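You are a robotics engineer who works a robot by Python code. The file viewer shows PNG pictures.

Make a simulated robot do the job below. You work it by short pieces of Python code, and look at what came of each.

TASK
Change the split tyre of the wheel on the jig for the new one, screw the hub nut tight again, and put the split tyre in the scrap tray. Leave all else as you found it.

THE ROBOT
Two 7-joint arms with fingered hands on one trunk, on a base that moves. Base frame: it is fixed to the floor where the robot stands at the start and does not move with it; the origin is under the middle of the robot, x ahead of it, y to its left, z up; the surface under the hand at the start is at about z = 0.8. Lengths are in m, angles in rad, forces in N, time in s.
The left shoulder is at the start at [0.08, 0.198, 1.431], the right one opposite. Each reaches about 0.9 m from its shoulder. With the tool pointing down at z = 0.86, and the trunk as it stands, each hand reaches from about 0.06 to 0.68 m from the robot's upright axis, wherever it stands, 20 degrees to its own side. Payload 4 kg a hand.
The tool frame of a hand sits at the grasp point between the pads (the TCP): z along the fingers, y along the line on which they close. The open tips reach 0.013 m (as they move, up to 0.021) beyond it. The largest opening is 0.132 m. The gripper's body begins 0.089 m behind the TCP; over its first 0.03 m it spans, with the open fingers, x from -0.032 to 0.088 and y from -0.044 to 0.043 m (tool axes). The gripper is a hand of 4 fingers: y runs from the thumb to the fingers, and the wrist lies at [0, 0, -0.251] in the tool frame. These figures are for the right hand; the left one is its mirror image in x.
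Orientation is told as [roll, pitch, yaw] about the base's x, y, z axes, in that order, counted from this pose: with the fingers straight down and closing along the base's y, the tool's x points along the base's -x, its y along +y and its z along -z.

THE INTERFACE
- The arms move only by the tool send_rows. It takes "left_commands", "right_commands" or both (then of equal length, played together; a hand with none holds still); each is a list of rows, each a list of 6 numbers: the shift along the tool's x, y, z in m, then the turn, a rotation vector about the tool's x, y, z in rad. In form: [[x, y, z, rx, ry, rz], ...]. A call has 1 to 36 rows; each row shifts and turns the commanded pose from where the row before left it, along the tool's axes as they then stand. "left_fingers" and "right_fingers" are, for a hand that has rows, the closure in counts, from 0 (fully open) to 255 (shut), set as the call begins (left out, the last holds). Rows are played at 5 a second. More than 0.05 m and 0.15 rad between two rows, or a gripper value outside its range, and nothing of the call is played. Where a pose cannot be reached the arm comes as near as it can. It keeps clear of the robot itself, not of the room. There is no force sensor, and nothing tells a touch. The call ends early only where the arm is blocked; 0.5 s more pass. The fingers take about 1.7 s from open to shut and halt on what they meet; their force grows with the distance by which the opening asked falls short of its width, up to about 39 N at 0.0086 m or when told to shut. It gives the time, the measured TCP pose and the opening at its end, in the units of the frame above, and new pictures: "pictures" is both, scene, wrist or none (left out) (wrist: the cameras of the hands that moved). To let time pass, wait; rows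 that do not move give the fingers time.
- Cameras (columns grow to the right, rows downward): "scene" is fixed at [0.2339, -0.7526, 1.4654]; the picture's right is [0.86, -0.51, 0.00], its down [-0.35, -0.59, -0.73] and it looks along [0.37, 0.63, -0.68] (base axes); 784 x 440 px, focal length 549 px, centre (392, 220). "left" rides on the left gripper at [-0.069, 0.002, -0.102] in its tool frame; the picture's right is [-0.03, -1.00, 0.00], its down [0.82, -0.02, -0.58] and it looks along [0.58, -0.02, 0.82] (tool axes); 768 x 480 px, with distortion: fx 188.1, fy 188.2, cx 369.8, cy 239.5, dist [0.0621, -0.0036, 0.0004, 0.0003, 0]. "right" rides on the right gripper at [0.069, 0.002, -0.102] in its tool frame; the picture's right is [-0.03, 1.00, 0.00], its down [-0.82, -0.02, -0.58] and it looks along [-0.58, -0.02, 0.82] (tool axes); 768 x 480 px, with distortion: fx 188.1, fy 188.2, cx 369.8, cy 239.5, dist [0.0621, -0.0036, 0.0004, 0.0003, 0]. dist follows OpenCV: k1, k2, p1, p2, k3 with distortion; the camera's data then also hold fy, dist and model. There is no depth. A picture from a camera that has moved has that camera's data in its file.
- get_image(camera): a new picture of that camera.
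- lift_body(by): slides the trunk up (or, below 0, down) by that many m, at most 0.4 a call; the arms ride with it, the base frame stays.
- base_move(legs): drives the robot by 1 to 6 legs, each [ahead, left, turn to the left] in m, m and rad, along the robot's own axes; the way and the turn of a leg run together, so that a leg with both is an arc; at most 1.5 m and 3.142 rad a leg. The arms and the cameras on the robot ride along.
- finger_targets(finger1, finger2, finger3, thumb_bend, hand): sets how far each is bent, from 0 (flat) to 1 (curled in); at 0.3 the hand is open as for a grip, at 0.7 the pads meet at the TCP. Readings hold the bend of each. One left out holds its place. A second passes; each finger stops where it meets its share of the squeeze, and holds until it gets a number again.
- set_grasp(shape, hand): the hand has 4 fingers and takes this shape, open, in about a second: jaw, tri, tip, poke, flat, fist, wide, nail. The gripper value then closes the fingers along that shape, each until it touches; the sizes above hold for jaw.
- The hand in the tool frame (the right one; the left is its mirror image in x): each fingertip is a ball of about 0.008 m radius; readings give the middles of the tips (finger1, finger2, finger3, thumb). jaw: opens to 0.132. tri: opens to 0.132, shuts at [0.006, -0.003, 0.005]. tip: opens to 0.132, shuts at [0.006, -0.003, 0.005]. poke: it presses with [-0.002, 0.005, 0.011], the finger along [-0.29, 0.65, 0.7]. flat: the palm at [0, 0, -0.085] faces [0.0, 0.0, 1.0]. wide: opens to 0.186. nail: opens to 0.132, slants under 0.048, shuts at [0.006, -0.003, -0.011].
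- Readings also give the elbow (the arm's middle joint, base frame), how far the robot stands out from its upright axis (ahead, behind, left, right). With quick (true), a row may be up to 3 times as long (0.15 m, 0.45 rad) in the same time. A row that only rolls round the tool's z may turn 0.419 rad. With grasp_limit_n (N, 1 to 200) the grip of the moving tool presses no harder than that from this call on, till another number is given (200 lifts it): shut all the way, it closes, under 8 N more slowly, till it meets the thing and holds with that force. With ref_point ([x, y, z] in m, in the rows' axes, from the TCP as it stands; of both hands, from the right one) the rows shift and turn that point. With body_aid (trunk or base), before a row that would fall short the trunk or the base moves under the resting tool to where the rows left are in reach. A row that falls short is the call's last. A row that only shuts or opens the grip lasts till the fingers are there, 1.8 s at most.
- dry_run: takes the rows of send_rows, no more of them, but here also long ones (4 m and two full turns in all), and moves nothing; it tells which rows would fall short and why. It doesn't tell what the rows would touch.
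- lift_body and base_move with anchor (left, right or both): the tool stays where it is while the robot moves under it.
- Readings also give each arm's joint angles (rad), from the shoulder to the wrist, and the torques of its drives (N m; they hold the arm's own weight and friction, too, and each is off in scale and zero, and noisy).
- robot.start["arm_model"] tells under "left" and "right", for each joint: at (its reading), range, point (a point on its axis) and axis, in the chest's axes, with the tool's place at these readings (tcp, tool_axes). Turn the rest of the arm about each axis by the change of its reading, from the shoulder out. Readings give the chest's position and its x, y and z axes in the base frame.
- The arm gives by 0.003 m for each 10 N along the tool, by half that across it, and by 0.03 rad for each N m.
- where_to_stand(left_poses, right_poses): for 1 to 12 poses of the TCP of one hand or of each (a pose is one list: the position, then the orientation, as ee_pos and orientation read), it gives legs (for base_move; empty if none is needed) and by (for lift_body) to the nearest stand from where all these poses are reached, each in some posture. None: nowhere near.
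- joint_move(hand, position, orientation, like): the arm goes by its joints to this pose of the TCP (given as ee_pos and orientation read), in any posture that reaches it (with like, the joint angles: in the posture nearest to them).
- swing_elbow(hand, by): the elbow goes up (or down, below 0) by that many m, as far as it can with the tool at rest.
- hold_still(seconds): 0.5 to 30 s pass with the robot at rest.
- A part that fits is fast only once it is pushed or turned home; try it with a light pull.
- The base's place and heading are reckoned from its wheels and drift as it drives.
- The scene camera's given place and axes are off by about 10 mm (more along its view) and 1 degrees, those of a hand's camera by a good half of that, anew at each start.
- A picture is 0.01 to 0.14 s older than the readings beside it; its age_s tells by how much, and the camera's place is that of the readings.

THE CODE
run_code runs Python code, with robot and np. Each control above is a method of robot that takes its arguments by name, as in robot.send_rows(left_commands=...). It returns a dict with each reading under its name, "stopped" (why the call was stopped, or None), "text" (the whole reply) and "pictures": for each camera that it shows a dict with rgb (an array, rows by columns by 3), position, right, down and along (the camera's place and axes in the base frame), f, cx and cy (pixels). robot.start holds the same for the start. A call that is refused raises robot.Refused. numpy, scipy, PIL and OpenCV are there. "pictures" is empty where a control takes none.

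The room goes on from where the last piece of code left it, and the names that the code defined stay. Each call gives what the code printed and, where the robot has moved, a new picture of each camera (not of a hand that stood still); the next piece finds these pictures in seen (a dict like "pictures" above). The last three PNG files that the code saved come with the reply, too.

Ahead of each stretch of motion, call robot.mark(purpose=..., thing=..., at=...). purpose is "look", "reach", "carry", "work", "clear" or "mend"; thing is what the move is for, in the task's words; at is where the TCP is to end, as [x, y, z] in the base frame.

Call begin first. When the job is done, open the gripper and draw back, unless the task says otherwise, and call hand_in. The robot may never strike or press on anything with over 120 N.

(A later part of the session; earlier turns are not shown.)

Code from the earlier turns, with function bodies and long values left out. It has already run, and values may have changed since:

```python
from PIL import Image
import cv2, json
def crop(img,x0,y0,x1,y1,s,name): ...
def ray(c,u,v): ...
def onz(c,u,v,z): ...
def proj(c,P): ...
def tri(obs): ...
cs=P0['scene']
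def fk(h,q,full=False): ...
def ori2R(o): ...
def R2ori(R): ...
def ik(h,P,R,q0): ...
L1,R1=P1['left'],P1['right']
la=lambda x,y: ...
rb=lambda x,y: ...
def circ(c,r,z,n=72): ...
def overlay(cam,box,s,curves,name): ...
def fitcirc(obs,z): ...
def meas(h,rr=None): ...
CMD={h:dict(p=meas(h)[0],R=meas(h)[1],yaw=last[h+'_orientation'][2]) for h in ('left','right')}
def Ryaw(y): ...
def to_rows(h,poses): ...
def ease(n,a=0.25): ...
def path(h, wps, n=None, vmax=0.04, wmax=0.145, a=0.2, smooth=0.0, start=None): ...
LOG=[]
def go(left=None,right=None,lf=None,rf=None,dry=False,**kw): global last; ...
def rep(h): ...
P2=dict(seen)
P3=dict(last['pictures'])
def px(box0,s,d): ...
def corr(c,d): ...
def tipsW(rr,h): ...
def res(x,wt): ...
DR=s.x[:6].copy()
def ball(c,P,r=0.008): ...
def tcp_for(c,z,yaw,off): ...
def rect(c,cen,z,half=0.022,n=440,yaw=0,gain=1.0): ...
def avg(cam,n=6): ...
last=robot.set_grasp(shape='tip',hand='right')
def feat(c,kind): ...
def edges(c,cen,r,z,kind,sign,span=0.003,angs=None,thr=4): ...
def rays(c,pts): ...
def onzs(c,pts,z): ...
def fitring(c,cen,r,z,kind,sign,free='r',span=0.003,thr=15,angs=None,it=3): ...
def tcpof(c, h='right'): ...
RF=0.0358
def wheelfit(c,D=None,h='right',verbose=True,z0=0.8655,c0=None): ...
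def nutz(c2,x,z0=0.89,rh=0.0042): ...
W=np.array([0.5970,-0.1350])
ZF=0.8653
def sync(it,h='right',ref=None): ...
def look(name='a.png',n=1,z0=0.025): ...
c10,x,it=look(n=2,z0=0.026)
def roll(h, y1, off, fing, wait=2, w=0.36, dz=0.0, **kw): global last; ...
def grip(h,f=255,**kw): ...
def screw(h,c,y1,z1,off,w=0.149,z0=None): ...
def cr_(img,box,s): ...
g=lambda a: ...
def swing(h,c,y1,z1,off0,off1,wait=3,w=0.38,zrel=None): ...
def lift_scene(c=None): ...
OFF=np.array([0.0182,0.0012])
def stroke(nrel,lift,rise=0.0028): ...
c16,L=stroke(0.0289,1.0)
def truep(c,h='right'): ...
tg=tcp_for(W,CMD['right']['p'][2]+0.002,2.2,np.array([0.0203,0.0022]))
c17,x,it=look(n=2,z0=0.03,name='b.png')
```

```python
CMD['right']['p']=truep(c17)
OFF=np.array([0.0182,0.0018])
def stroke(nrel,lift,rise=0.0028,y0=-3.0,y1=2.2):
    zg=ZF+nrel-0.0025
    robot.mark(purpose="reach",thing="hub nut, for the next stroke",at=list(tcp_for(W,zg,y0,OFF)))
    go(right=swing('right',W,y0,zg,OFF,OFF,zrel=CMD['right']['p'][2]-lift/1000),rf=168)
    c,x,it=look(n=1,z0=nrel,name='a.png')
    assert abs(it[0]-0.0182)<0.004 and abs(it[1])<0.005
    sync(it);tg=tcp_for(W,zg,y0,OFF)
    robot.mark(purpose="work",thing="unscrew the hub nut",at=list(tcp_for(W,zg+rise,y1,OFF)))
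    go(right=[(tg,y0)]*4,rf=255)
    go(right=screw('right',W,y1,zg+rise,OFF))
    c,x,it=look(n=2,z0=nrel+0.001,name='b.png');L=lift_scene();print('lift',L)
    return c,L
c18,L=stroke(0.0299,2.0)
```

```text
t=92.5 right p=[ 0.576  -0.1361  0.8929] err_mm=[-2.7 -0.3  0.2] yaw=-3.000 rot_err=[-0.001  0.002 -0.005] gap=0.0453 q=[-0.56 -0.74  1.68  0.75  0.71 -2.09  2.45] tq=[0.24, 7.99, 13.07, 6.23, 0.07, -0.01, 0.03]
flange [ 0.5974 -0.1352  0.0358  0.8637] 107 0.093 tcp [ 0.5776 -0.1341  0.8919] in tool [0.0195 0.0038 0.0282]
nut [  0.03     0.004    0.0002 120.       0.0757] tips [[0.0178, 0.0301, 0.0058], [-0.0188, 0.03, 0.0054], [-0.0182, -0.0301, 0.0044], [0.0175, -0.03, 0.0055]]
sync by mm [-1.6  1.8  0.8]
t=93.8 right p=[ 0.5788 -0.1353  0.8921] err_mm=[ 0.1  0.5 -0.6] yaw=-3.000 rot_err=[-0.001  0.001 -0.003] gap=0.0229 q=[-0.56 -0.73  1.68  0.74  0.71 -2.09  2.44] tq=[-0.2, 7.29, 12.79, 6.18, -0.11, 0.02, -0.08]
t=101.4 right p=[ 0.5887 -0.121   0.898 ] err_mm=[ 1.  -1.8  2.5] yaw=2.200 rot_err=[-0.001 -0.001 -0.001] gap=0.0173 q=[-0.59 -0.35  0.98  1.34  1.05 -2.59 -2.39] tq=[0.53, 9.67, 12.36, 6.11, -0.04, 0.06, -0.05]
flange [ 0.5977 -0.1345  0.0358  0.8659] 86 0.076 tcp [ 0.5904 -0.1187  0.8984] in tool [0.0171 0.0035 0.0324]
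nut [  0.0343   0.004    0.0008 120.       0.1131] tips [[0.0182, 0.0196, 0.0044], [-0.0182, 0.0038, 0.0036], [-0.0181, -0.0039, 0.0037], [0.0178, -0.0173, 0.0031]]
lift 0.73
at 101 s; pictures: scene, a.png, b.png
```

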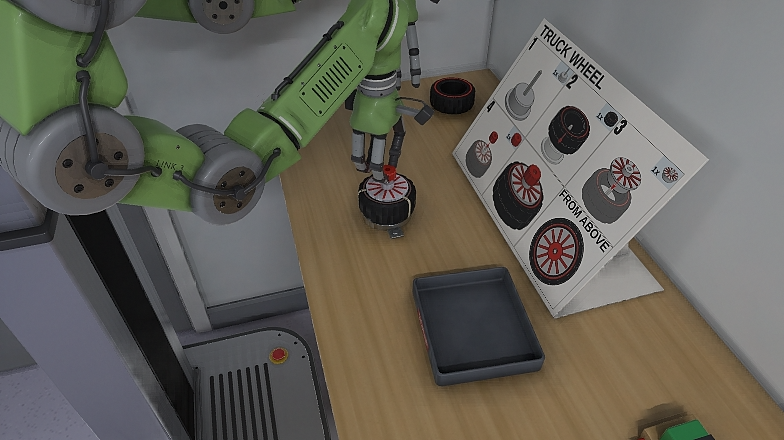

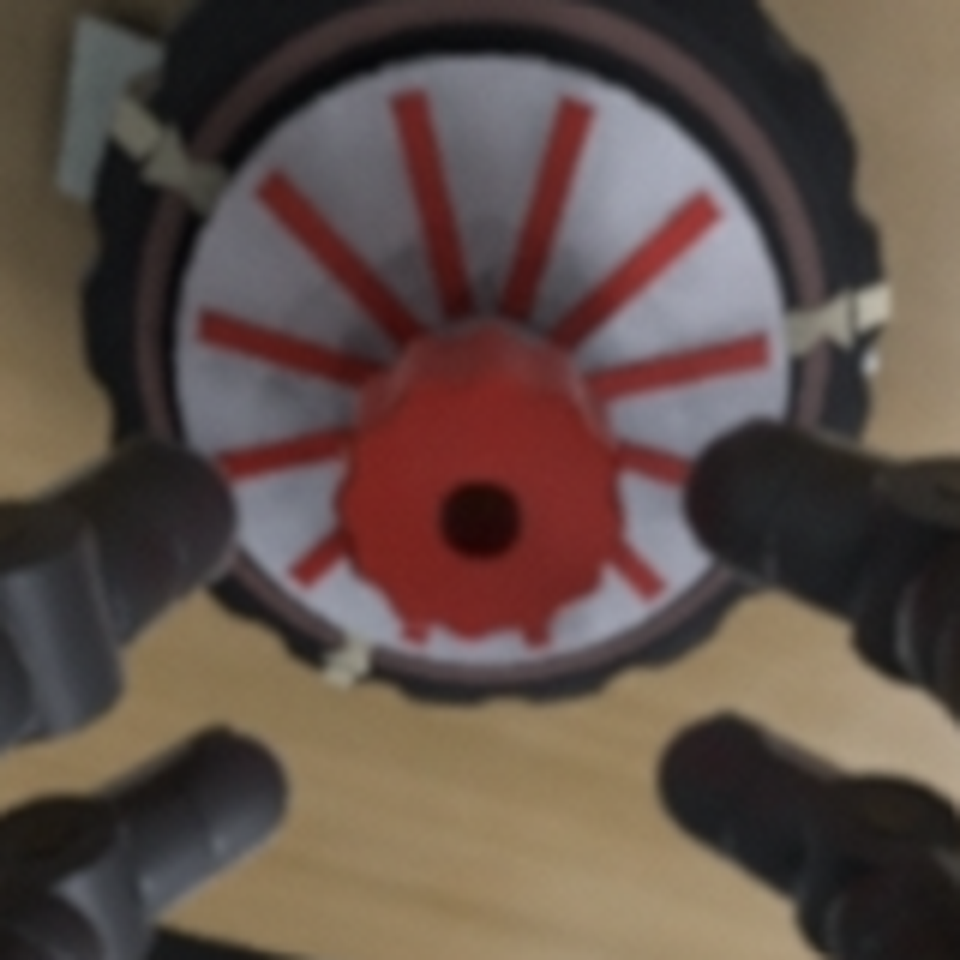

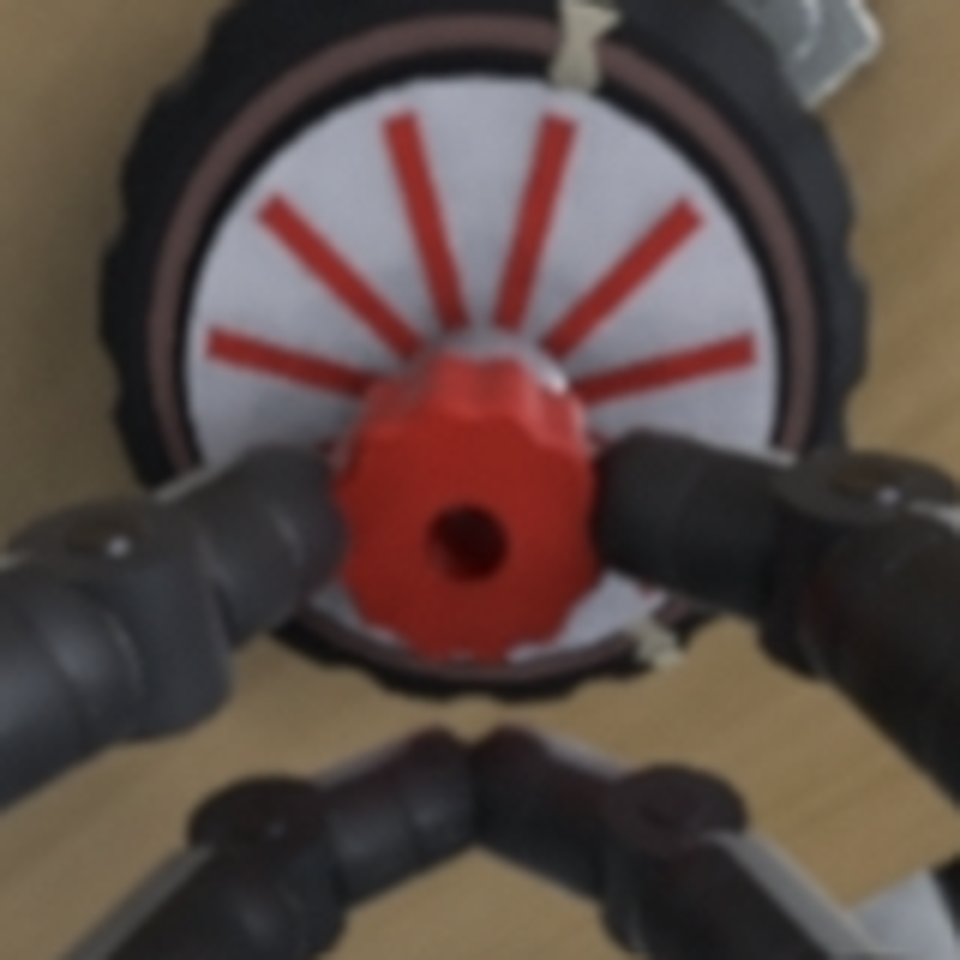

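```python
BASE=np.array([0.2182,-0.0276]);HB=-0.264
RB=np.array([[np.cos(HB),-np.sin(HB)],[np.sin(HB),np.cos(HB)]])
rob=lambda P:RB.T@(np.array(P)[:2]-BASE)
wor=lambda a,l:BASE+RB@np.array([a,l])
def hp(im):
    g=im.astype(np.float32).mean(2);return cv2.GaussianBlur(g,(0,0),1.5)-cv2.GaussianBlur(g,(0,0),10)
c2_,c3_=corr(P2['right'],DR),corr(P3['right'],DR)
print('tab corners',tri([(c2_,305+410/8-.5,95+75/8-.5),(c3_,285+133/7-.5,120+380/7-.5)]),tri([(c2_,305+582/8-.5,95+90/8-.5),(c3_,285+140/7-.5,120+218/7-.5)]))
R1c=corr(R1,DR)
print('tab R',tri([(R1c,535+72/6-.5,140+430/6-.5),(corr(c10,DR),285+838/6-.5,120-17/1*0-17.5)]))
for z in (0.80,0.805,0.81):
    print(z,'tabR',[rob(onz(R1c,535+x/6-.5,140+y/6-.5,z)) for x,y in [(135,312),(72,430)]],'tabL',[rob(onz(c2_,305+x/8-.5,95+y/8-.5,z)) for x,y in [(410,75),(582,90)]])
print('wheel',rob(W))
Image.fromarray(rect(R1c,wor(0.42,-0.15),0.807,half=0.3,n=900,yaw=HB-np.pi/2)).save('a.png')
Image.fromarray(rect(c3_,wor(0.42,-0.15),0.807,half=0.3,n=900,yaw=HB-np.pi/2)).save('b.png')
```

```text
tab corners (array([ 0.6027, -0.0693,  0.8077]), [np.float64(0.0001670008400938464), np.float64(0.00016700084009396113)]) (array([ 0.6253, -0.0755,  0.8083]), [np.float64(0.00020212425727384652), np.float64(0.00020212425727391992)])
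tab R (array([ 0.5883, -0.2035,  0.8101]), [np.float64(7.479675672381904e-05), np.float64(7.479675672375701e-05)])
0.8 tabR [array([ 0.3844, -0.0646]), array([ 0.4087, -0.0632])] tabL [array([0.3817, 0.0601]), array([0.4057, 0.0597])]
0.805 tabR [array([ 0.3822, -0.0696]), array([ 0.406 , -0.0681])] tabL [array([0.382 , 0.0601]), array([0.4055, 0.0598])]
0.81 tabR [array([ 0.3801, -0.0745]), array([ 0.4032, -0.0731])] tabL [array([0.3823, 0.0602]), array([0.4053, 0.0599])]
wheel [ 0.3937 -0.0048]
at 101 s; pictures: a.png, b.png
```

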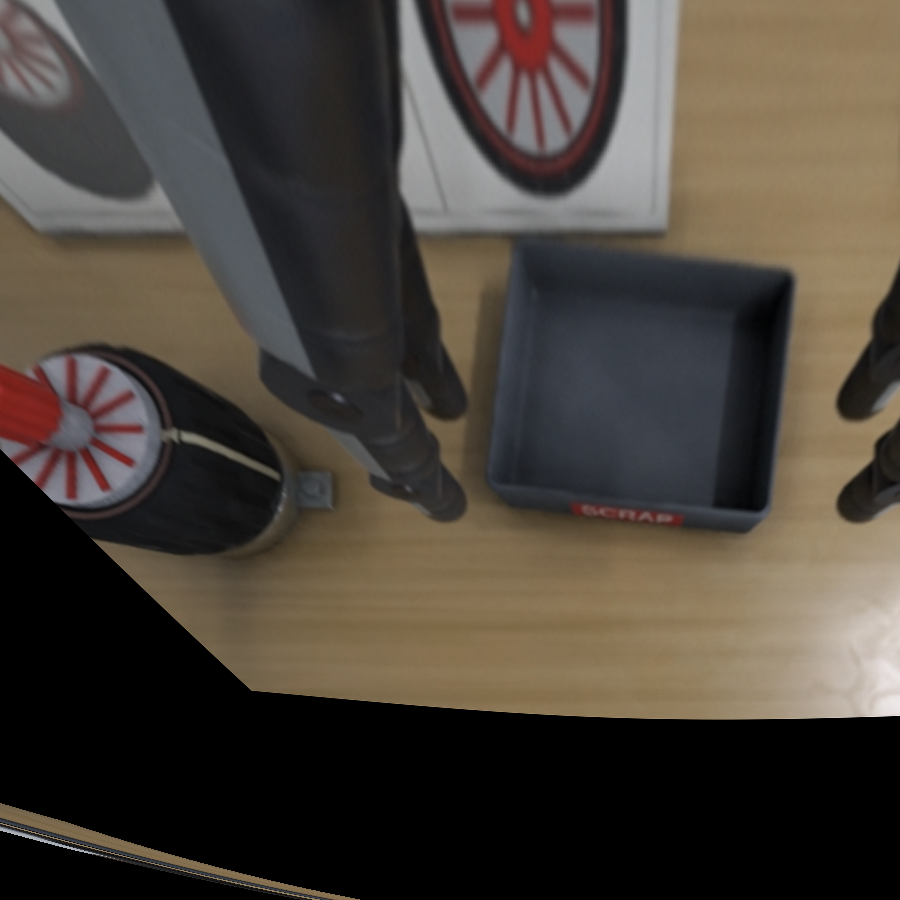

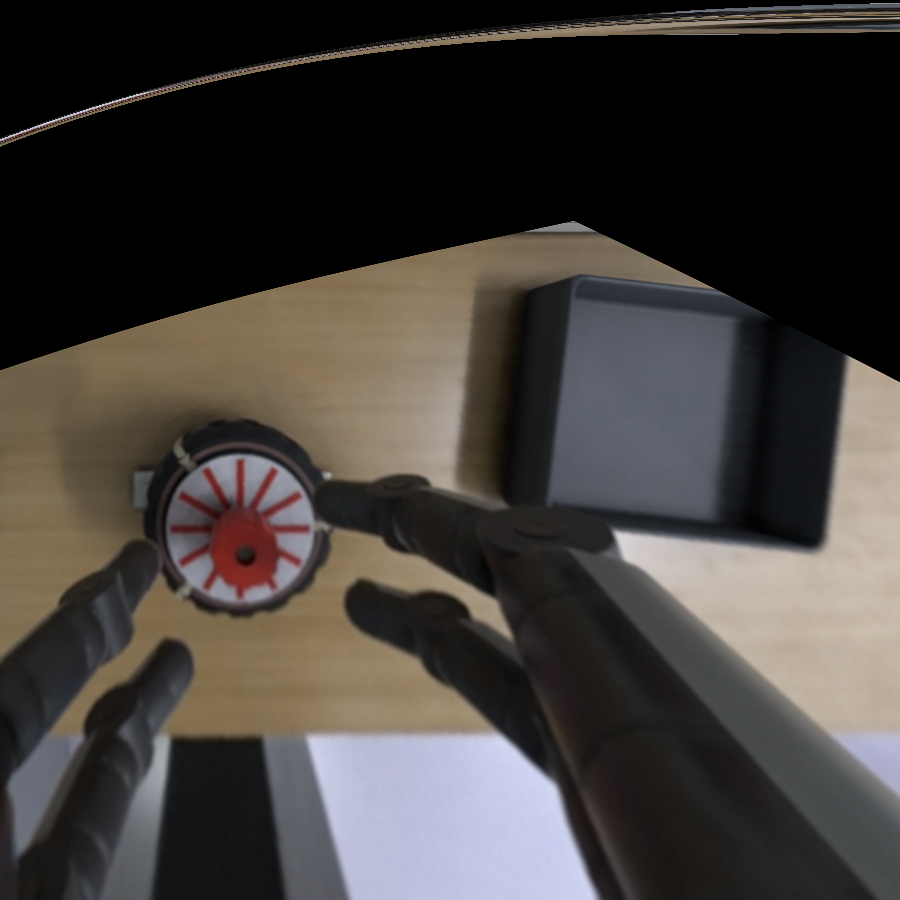

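```python
ZT=0.806
CMD['right']['p']=truep(c18)
p=CMD['right']['p']
NUT=wor(0.30,-0.10)
tg=tcp_for(NUT,ZT+0.0118,2.2,OFF)
robot.mark(purpose="carry",thing="hub nut",at=list(tg))
go(right=path('right',[(p[0],p[1],p[2]+0.012,2.2)],vmax=0.005))
c19,x,it=look(n=2,z0=0.045,name='a.png');L=lift_scene();print('lift',L)
```

```text
t=102.4 right p=[ 0.5892 -0.1215  0.9097] err_mm=[-0.4 -1.6 -0.5] yaw=2.200 rot_err=[-0.001 -0.001 -0.002] gap=0.0173 q=[-0.59 -0.36  1.04  1.32  1.09 -2.63 -2.35] tq=[0.05, 8.76, 12.37, 6.1, 0.0, 0.04, 0.02]
flange [ 0.5945 -0.1356  0.0358  0.8655] 72 0.086 tcp [ 0.5882 -0.1205  0.9093] in tool [0.016  0.0038 0.0438]
nut [  0.0437   0.0041   0.0014 120.       0.1282] tips [[0.0182, 0.0196, 0.0044], [-0.0182, 0.0038, 0.0036], [-0.0181, -0.0039, 0.0037], [0.0179, -0.0177, 0.0032]]
lift -0.01
at 102 s; pictures: scene, right, a.png
```

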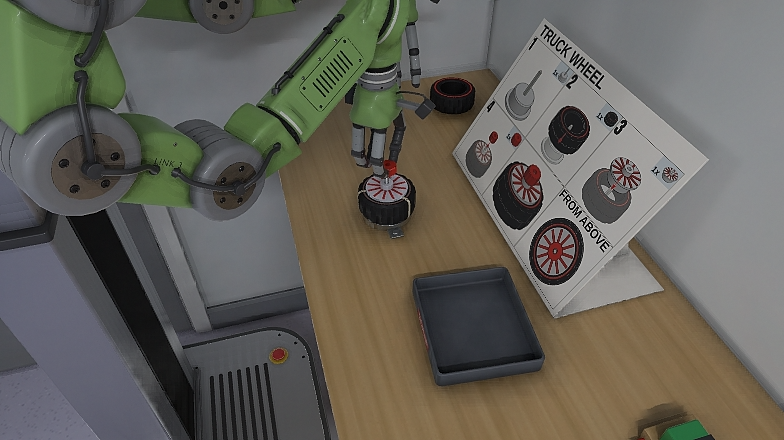

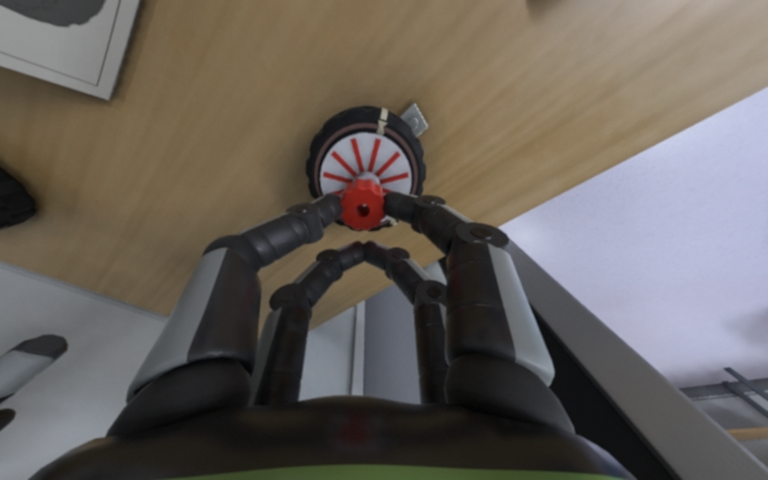

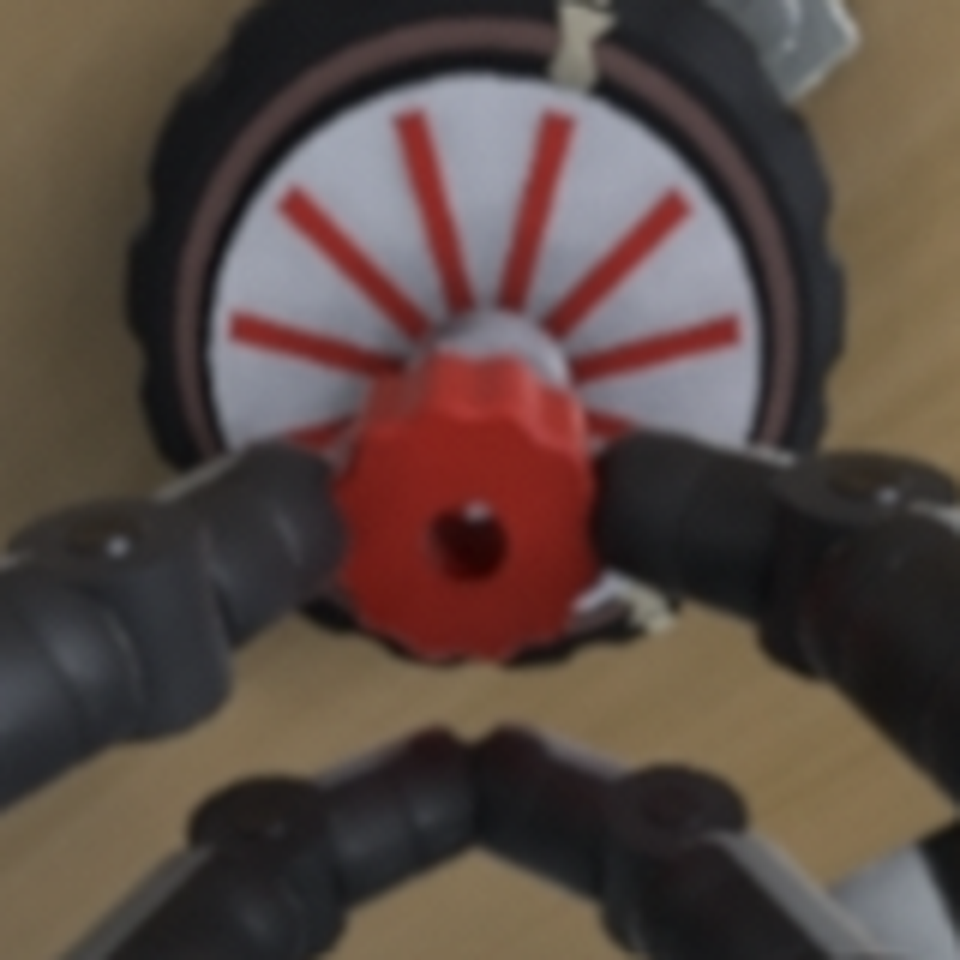

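```python
sync(it)
p=CMD['right']['p']
a=p+(tg-p)*0.25
ps=path('right',[(a[0],a[1],0.917,2.2),(tg[0],tg[1],0.895,2.2),(tg[0],tg[1],tg[2]+0.008,2.2)],vmax=0.025,smooth=0.03)
ps+=[(tg+[0,0,0.004],2.2),(tg+[0,0,0.0015],2.2),(tg,2.2)]
go(right=ps)
c20=avg('right',2);print(tcpof(c20)[0]);crop(c20['rgb'],285,120,445,280,6,'a.png')
s20=avg('scene',2);u,v=proj(cs,[*NUT,ZT])[0].astype(int);crop(s20['rgb'],u-45,v-60,u+45,v+25,9,'b.png')
```

```text
sync by mm [ 1.1 -0.  -1.1]
t=105.1 right p=[ 0.4714 -0.1874  0.8165] err_mm=[-1.1 -0.8 -1.3] yaw=2.200 rot_err=[-0.002  0.001 -0.002] gap=0.0173 q=[-0.49 -0.69  0.69  1.76  0.78 -2.2  -2.76] tq=[-0.55, 2.5, 8.42, 6.69, -0.06, 0.16, -0.02]
[ 0.4727 -0.1856  0.8171]
at 105 s; pictures: scene, right, a.png, b.png
```

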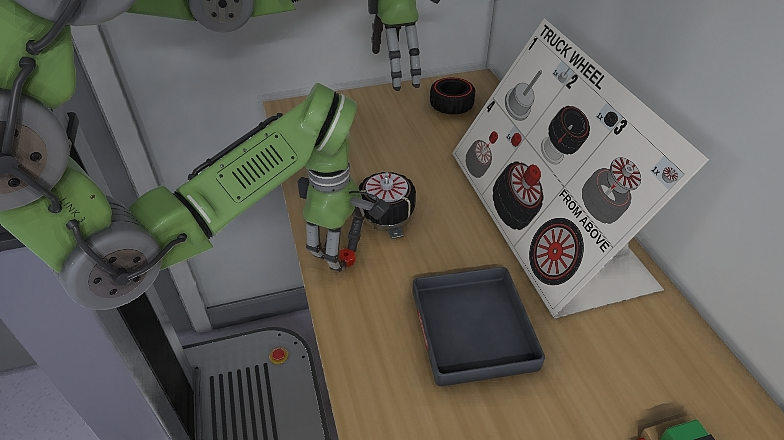

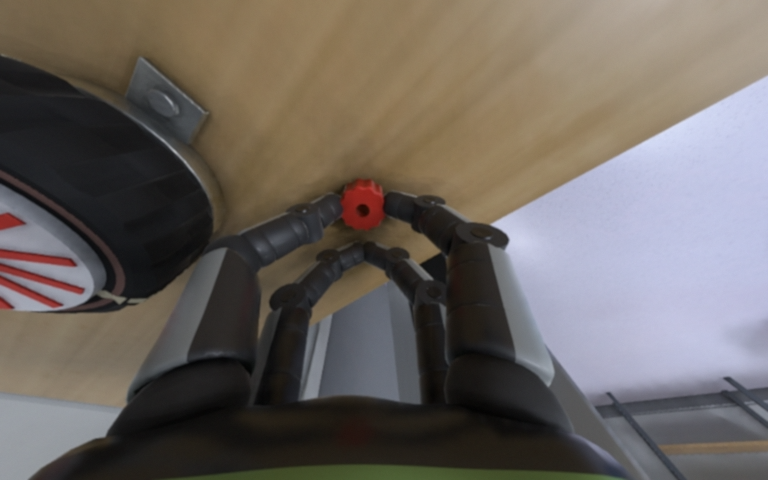

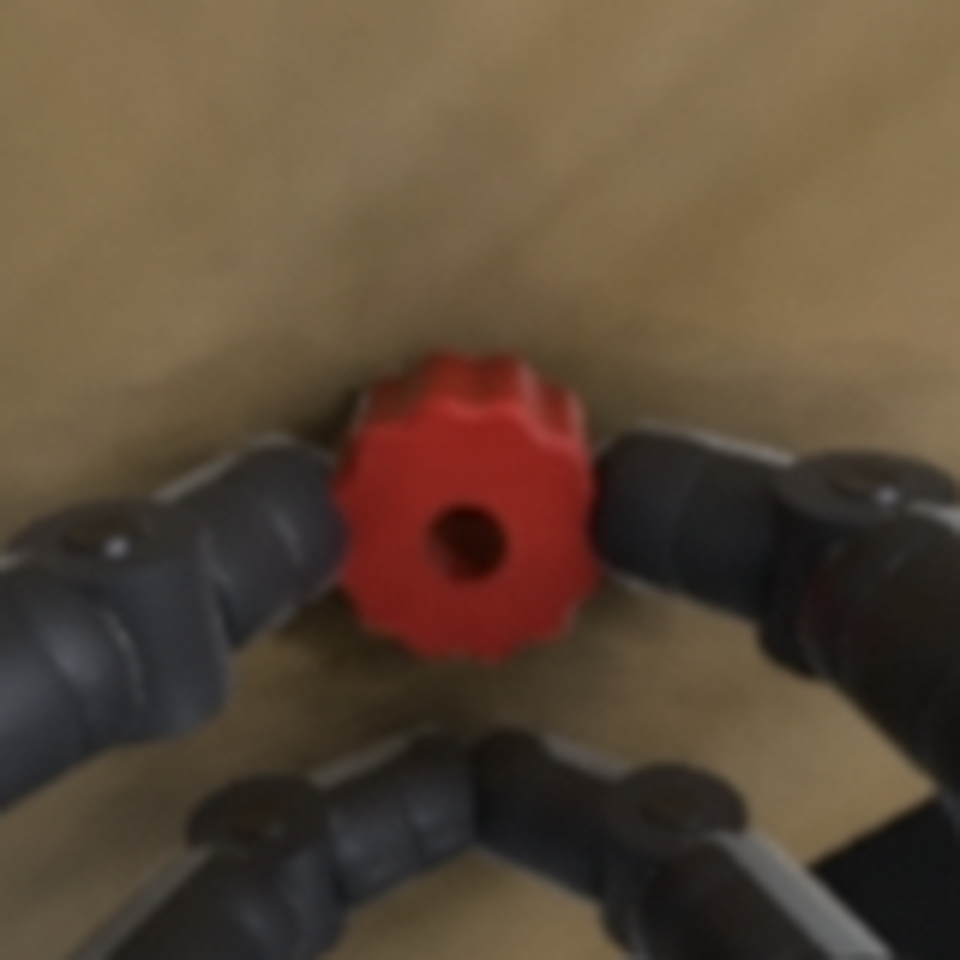

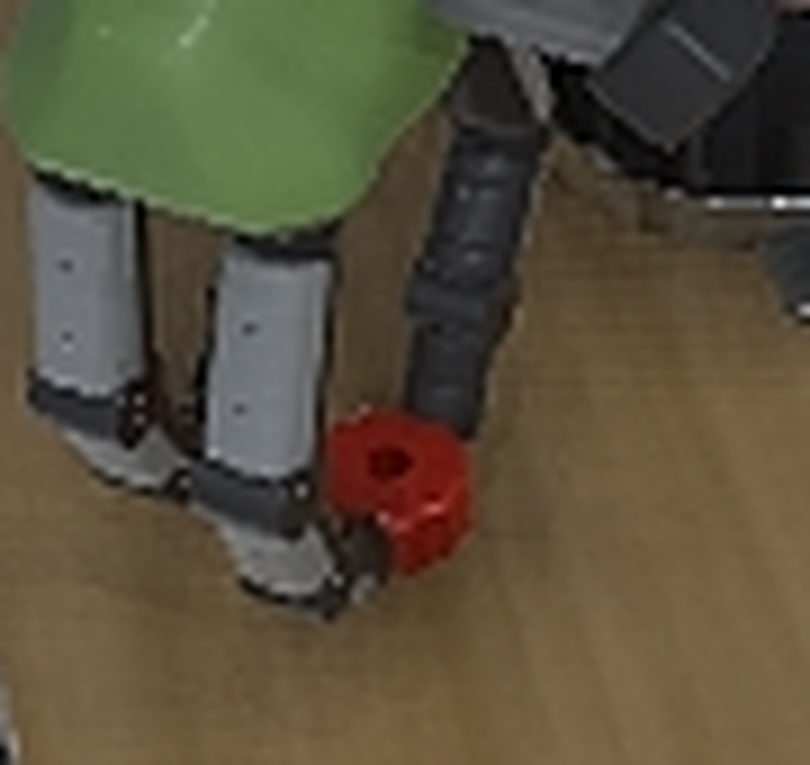

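```python
def sweep(ca,cb,cen,half=0.03,zs=np.arange(0.794,0.8161,0.001)):
    out=[]
    for z in zs:
        A=hp(rect(ca,cen,z,half,160));B=hp(rect(cb,cen,z,half,160))
        out.append(np.corrcoef(A[15:-15,15:-15].ravel(),B[15:-15,15:-15].ravel())[0,1])
    i=int(np.argmax(out));return zs[i],round(out[i],2)
ca,cb=corr(c19,DR),corr(c20,DR)
for a,l in [(0.35,-0.12),(0.36,-0.15),(0.33,-0.16),(0.40,-0.12)]:
    print(sweep(ca,cb,wor(a,l),0.025),sweep(R1c,cb,wor(a,l),0.025))
crop(c20['rgb'],110,40,240,160,7,'a.png');crop(c19['rgb'],385,90,445,150,14,'b.png')
Image.fromarray(np.hstack([rect(c,wor(0.385,-0.075),0.808,0.035,450,HB-np.pi/2,1.4) for c in (ca,cb,R1c)])).save('c.png')
```

```text
(np.float64(0.806), np.float64(0.27)) (np.float64(0.8), np.float64(0.64))
(np.float64(0.806), np.float64(0.03)) (np.float64(0.798), np.float64(0.06))
(np.float64(0.81), np.float64(0.1)) (np.float64(0.806), np.float64(0.11))
(np.float64(0.801), np.float64(0.02)) (np.float64(0.8160000000000001), np.float64(0.3))
at 105 s; pictures: a.png, b.png, c.png
```

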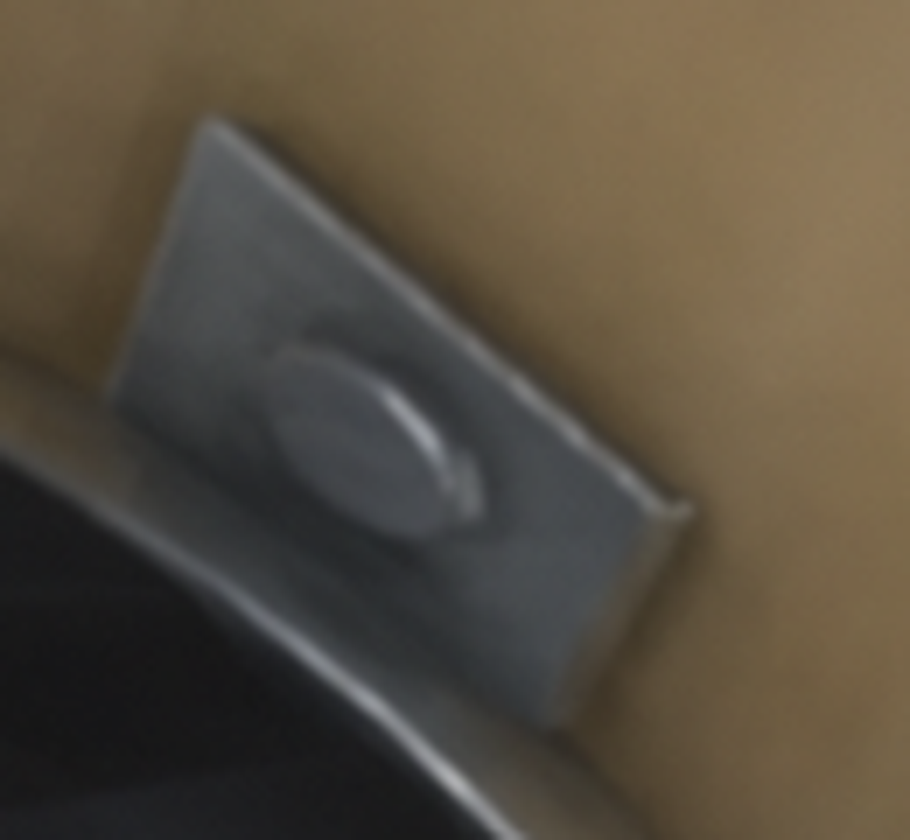

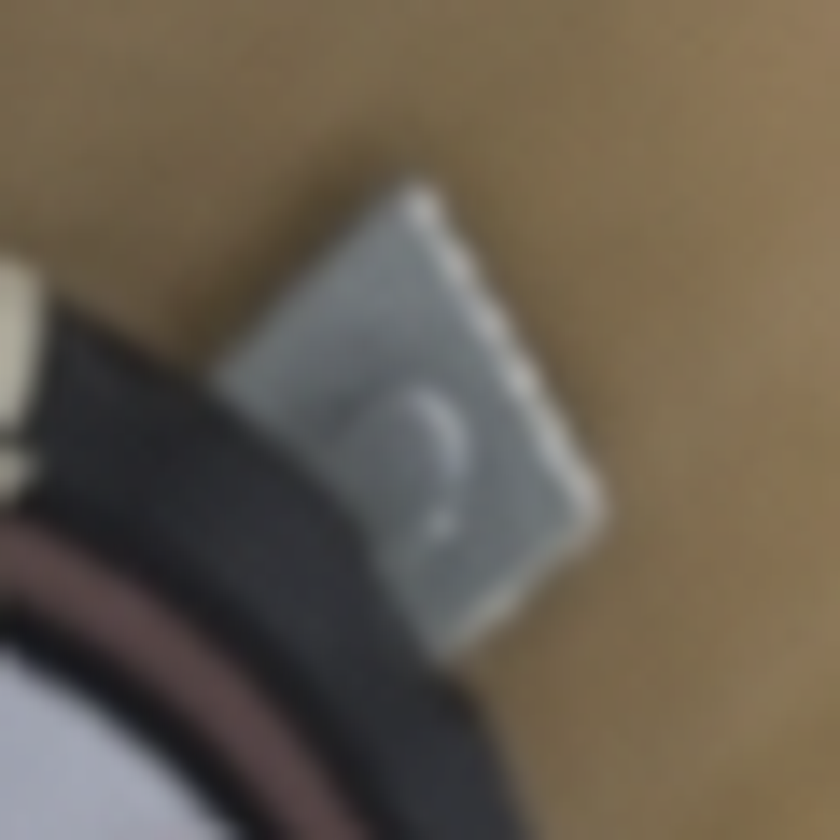

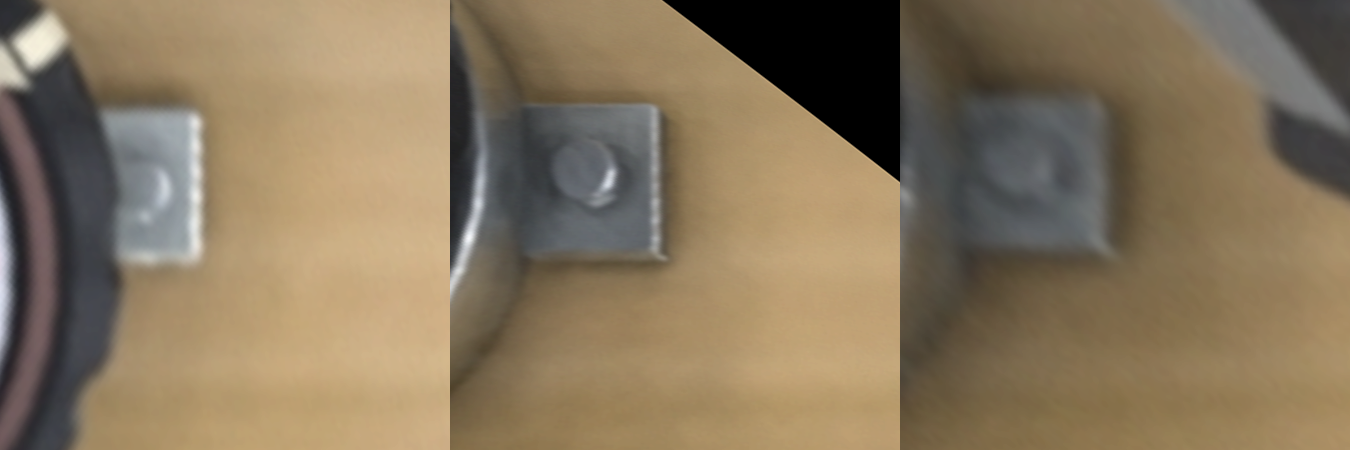

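```python
NUTTCP=truep(c20);print(NUTTCP)
CMD['right']['p']=NUTTCP.copy();p=NUTTCP
tg=tcp_for(W,0.905,2.2,np.array([0.0182,0.001]))
robot.mark(purpose="clear",thing="hub nut",at=[p[0],p[1],0.85])
go(right=[(p,2.2)]*3+[(p+[0,0,0.003],2.2)],rf=172,pictures='wrist')
c21=last['pictures']['right'];crop(c21['rgb'],285,120,445,280,6,'a.png')
robot.mark(purpose="reach",thing="outer rim of the wheel",at=list(tg))
a=p+(tg-p)*0.8
go(right=path('right',[(p[0],p[1],0.905,2.2),(a[0],a[1],0.918,2.2),(*tg,2.2)],vmax=0.035,smooth=0.035))
c22=avg('right',4);c2,x,it=wheelfit(c22);crop(c22['rgb'],305,120,425,250,8,'b.png')
s22=avg('scene',4);crop(s22['rgb'],335,150,435,270,8,'c.png')
```

```text
[ 0.4721 -0.1865  0.8168]
t=107.4 right p=[ 0.4719 -0.1877  0.822 ] err_mm=[-0.2 -1.2  2.2] yaw=2.200 rot_err=[-0.001 -0.001 -0.002] gap=0.0435 q=[-0.49 -0.7   0.7   1.77  0.78 -2.22 -2.76] tq=[-0.66, 3.23, 8.81, 6.24, 0.01, 0.03, 0.05]
t=109.4 right p=[ 0.5857 -0.119   0.9054] err_mm=[-1.4  0.7  0.4] yaw=2.200 rot_err=[-0.002  0.001 -0.002] gap=0.0435 q=[-0.6  -0.38  1.02  1.31  1.   -2.53 -2.43] tq=[0.21, 8.46, 11.72, 6.55, -0.15, 0.19, -0.04]
flange [ 0.5957 -0.1355  0.0358  0.8656] 112 0.082 tcp [ 0.5862 -0.1182  0.9056] in tool [0.0196 0.0024 0.04  ]
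at 109 s; pictures: scene, right, a.png, b.png, c.png
```

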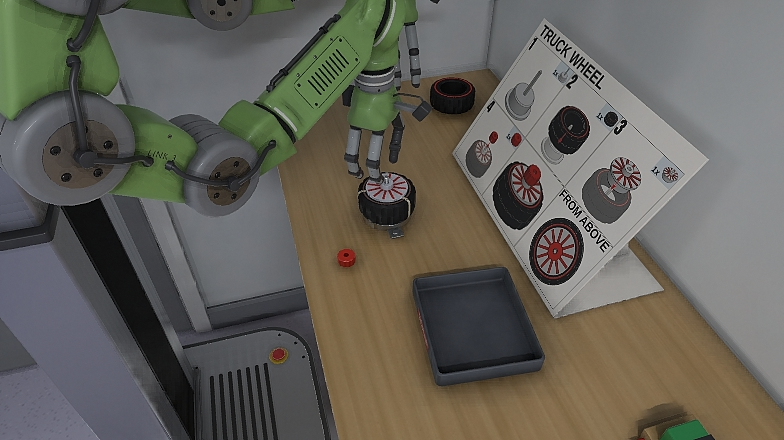

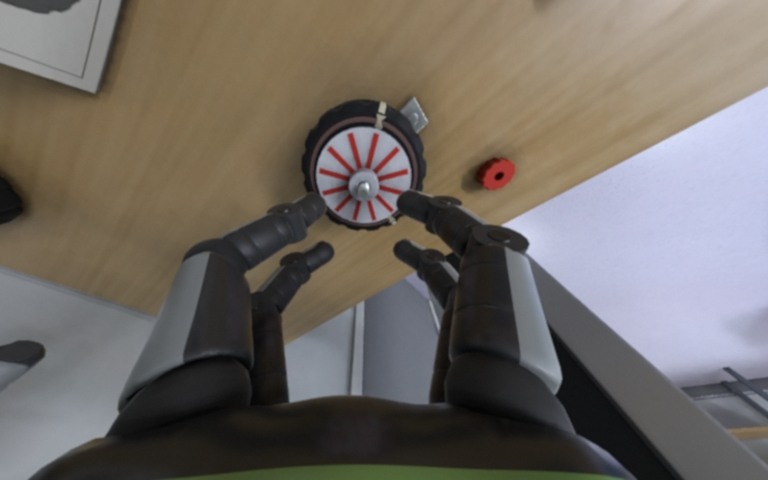

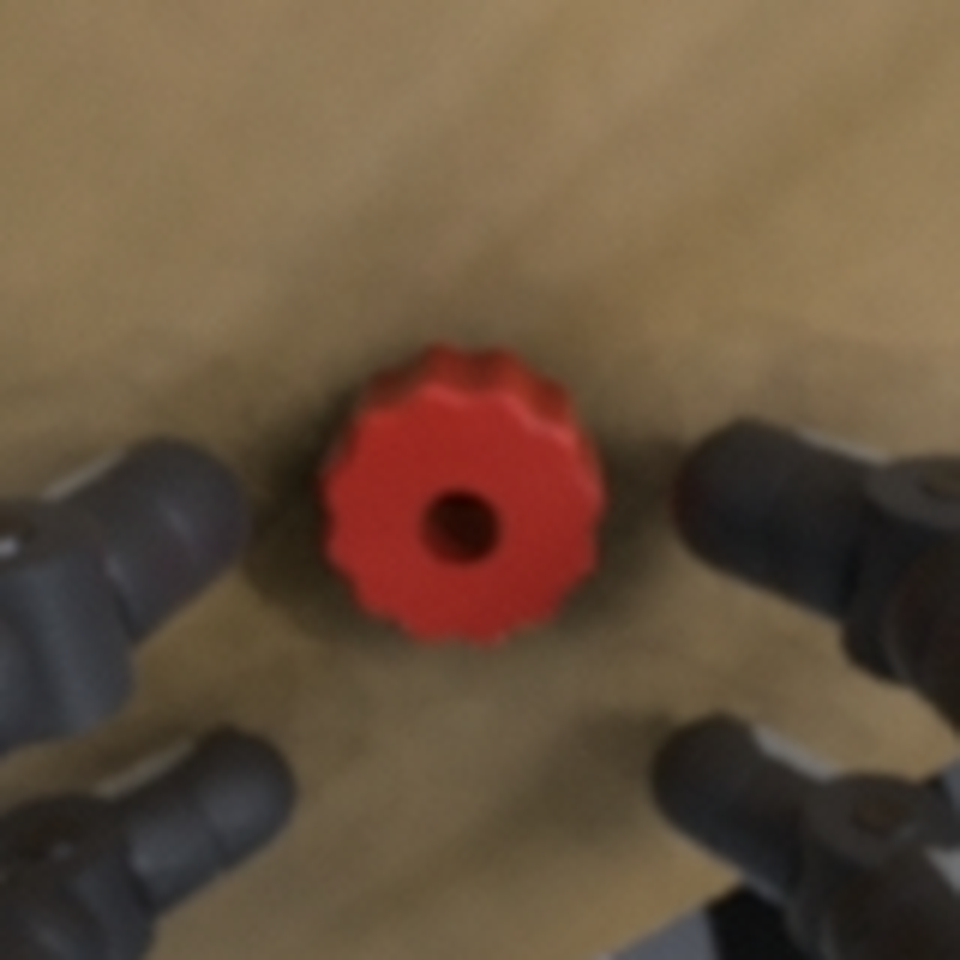

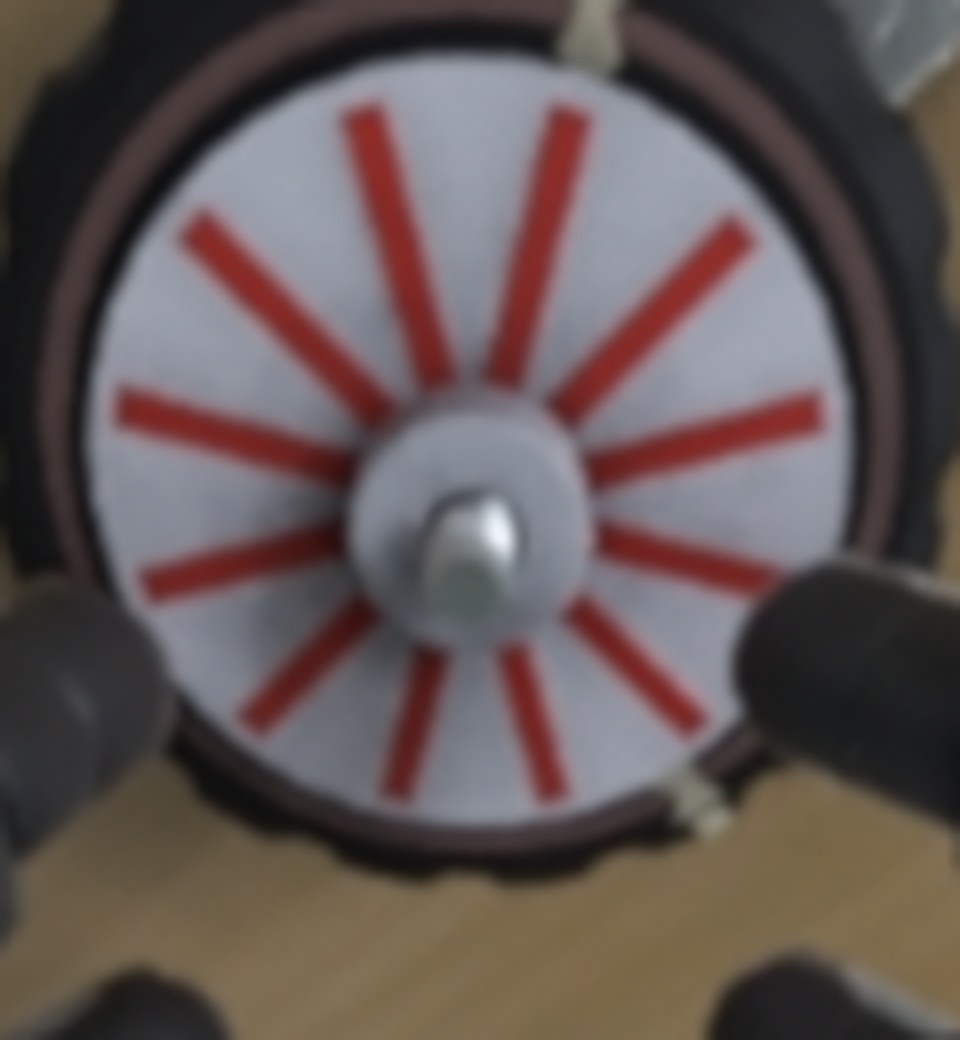

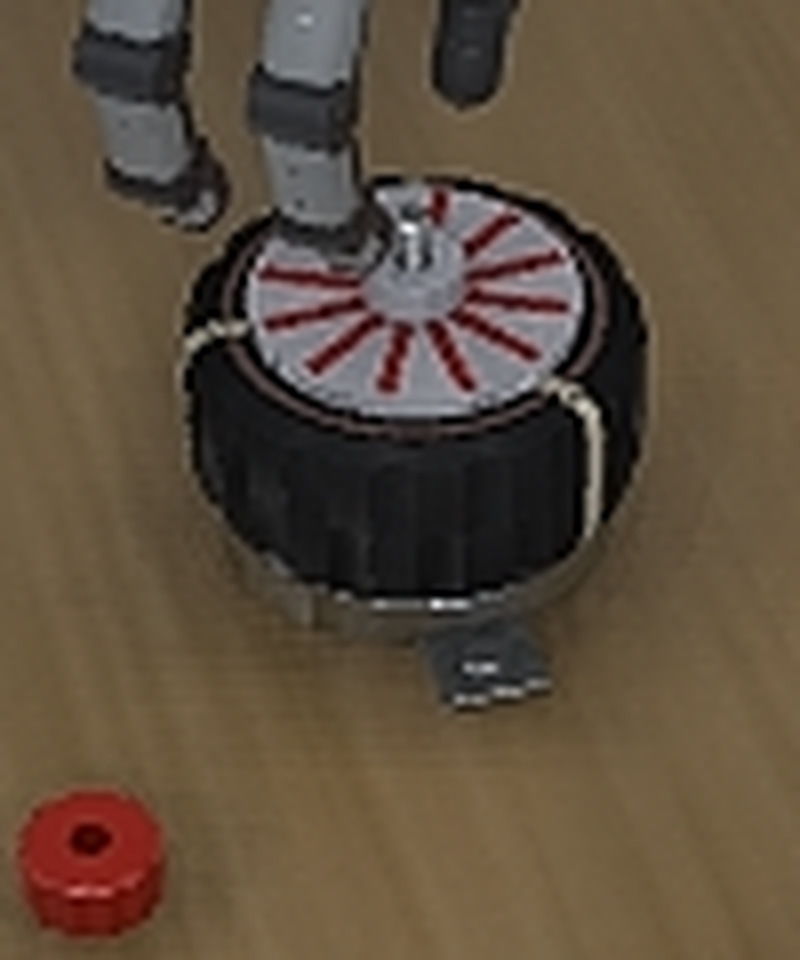

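```python
pb=lambda X,Y:(c2,305+X/8-.5,120+Y/8-.5)
for dz in (0.008,0.009,0.010,0.011):
    c,r,sd=fitcirc([pb(*p) for p in [(471,412),(380,455),(349,525),(380,605),(471,648),(560,605),(593,528),(560,452)]],x[3]+dz);print(dz,(c-x[:2])*1000,r)
for dz in (0.020,0.022,0.024):
    c,r,sd=fitcirc([pb(*p) for p in [(463,550),(428,585),(463,620),(498,585)]],x[3]+dz);print('stud',dz,(c-x[:2])*1000,r)
overlay(c2,(305,120,425,250),8,[circ(x[:2],0.0108,x[3]+0.010),circ(x[:2],0.0108,x[3]),circ(x[:2],0.0045,x[3]+0.010),circ(x[:2],0.003,x[3]+0.022),circ(x[:2],RF,x[3])],'a.png')
# nut on the table, for later
for z in (0.818,0.820):
    y,ne,md,E=fitring(corr(c21,DR),NUT,0.004,z,'red',1,span=0.004,thr=10);print(y,ne,md, y[:2]-NUT)
print(tri([(corr(c21,DR),285+460/6-.5,120+526/6-.5),(c2,499.3,175.8)]))
```

```text
0.008 [-0.3156  0.2824] 0.01090768687793146
0.009 [-0.1377 -0.033 ] 0.010826908187666382
0.01 [ 0.0403 -0.3485] 0.010746129497372605
0.011 [ 0.2183 -0.664 ] 0.010665350807077123
stud 0.02 [0.0291 0.5044] 0.003029665644632455
stud 0.022 [ 0.4141 -0.1917] 0.002980415496433417
stud 0.024 [ 0.7992 -0.8877] 0.002931165348212796
[ 0.4789 -0.2017  0.0039  0.818 ] 120 0.06632374585007839 [-0.0028  0.0008]
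[ 0.4794 -0.2025  0.0039  0.82  ] 120 0.06361319597035074 [-0.0023 -0.0001]
(array([ 0.4782, -0.2004,  0.8152]), [np.float64(0.00032350901054713926), np.float64(0.00032350901054714517)])
at 109 s; pictures: a.png
```

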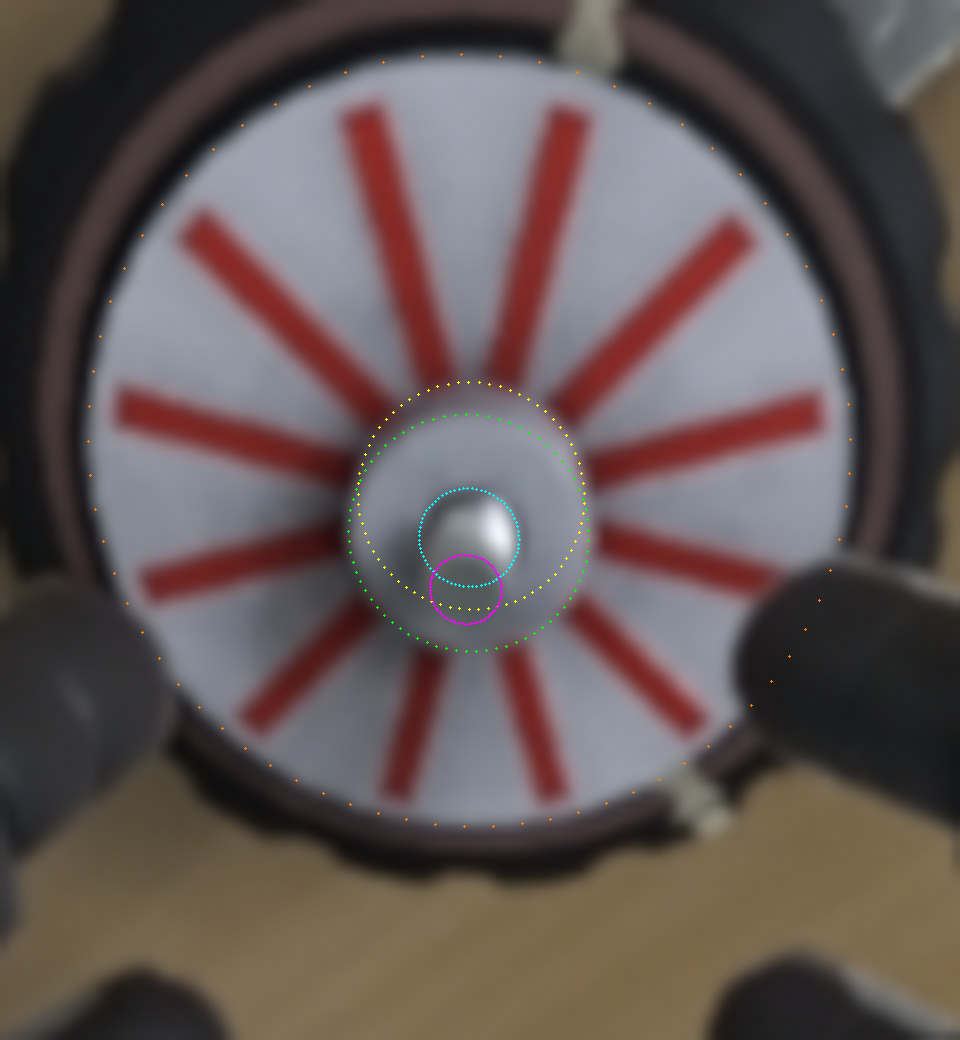

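```python
sync(it)
OFFR=np.array([0.0182,0.0008])
tg=tcp_for(W,ZF+0.0118,2.2,OFFR)
robot.mark(purpose="reach",thing="outer rim of the wheel",at=list(tg))
go(right=path('right',[(*tg,2.2)],vmax=0.009,a=0.35),rf=182)
c23=avg('right',2);c2,x,it=wheelfit(c23);crop(c23['rgb'],285,120,445,280,6,'a.png');print(last['right_fingertips'],lift_scene())
```

```text
sync by mm [0.3 1.9 0.3]
t=110.7 right p=[ 0.5852 -0.1221  0.8765] err_mm=[-1.7 -2.3 -0.6] yaw=2.200 rot_err=[-0.002 -0.002 -0.002] gap=0.0387 q=[-0.59 -0.35  0.91  1.33  0.92 -2.41 -2.52] tq=[-0.72, 8.95, 10.93, 5.51, 0.01, 0.2, -0.02]
flange [ 0.5962 -0.1371  0.0358  0.865 ] 100 0.092 tcp [ 0.5869 -0.123   0.8773] in tool [0.0168 0.0007 0.0123]
[[0.0185, 0.0271, 0.0054], [-0.0172, 0.0259, 0.0049], [-0.0171, -0.0267, 0.0042], [0.0173, -0.0267, 0.0046]] 0.0
at 111 s; pictures: scene, right, a.png
```

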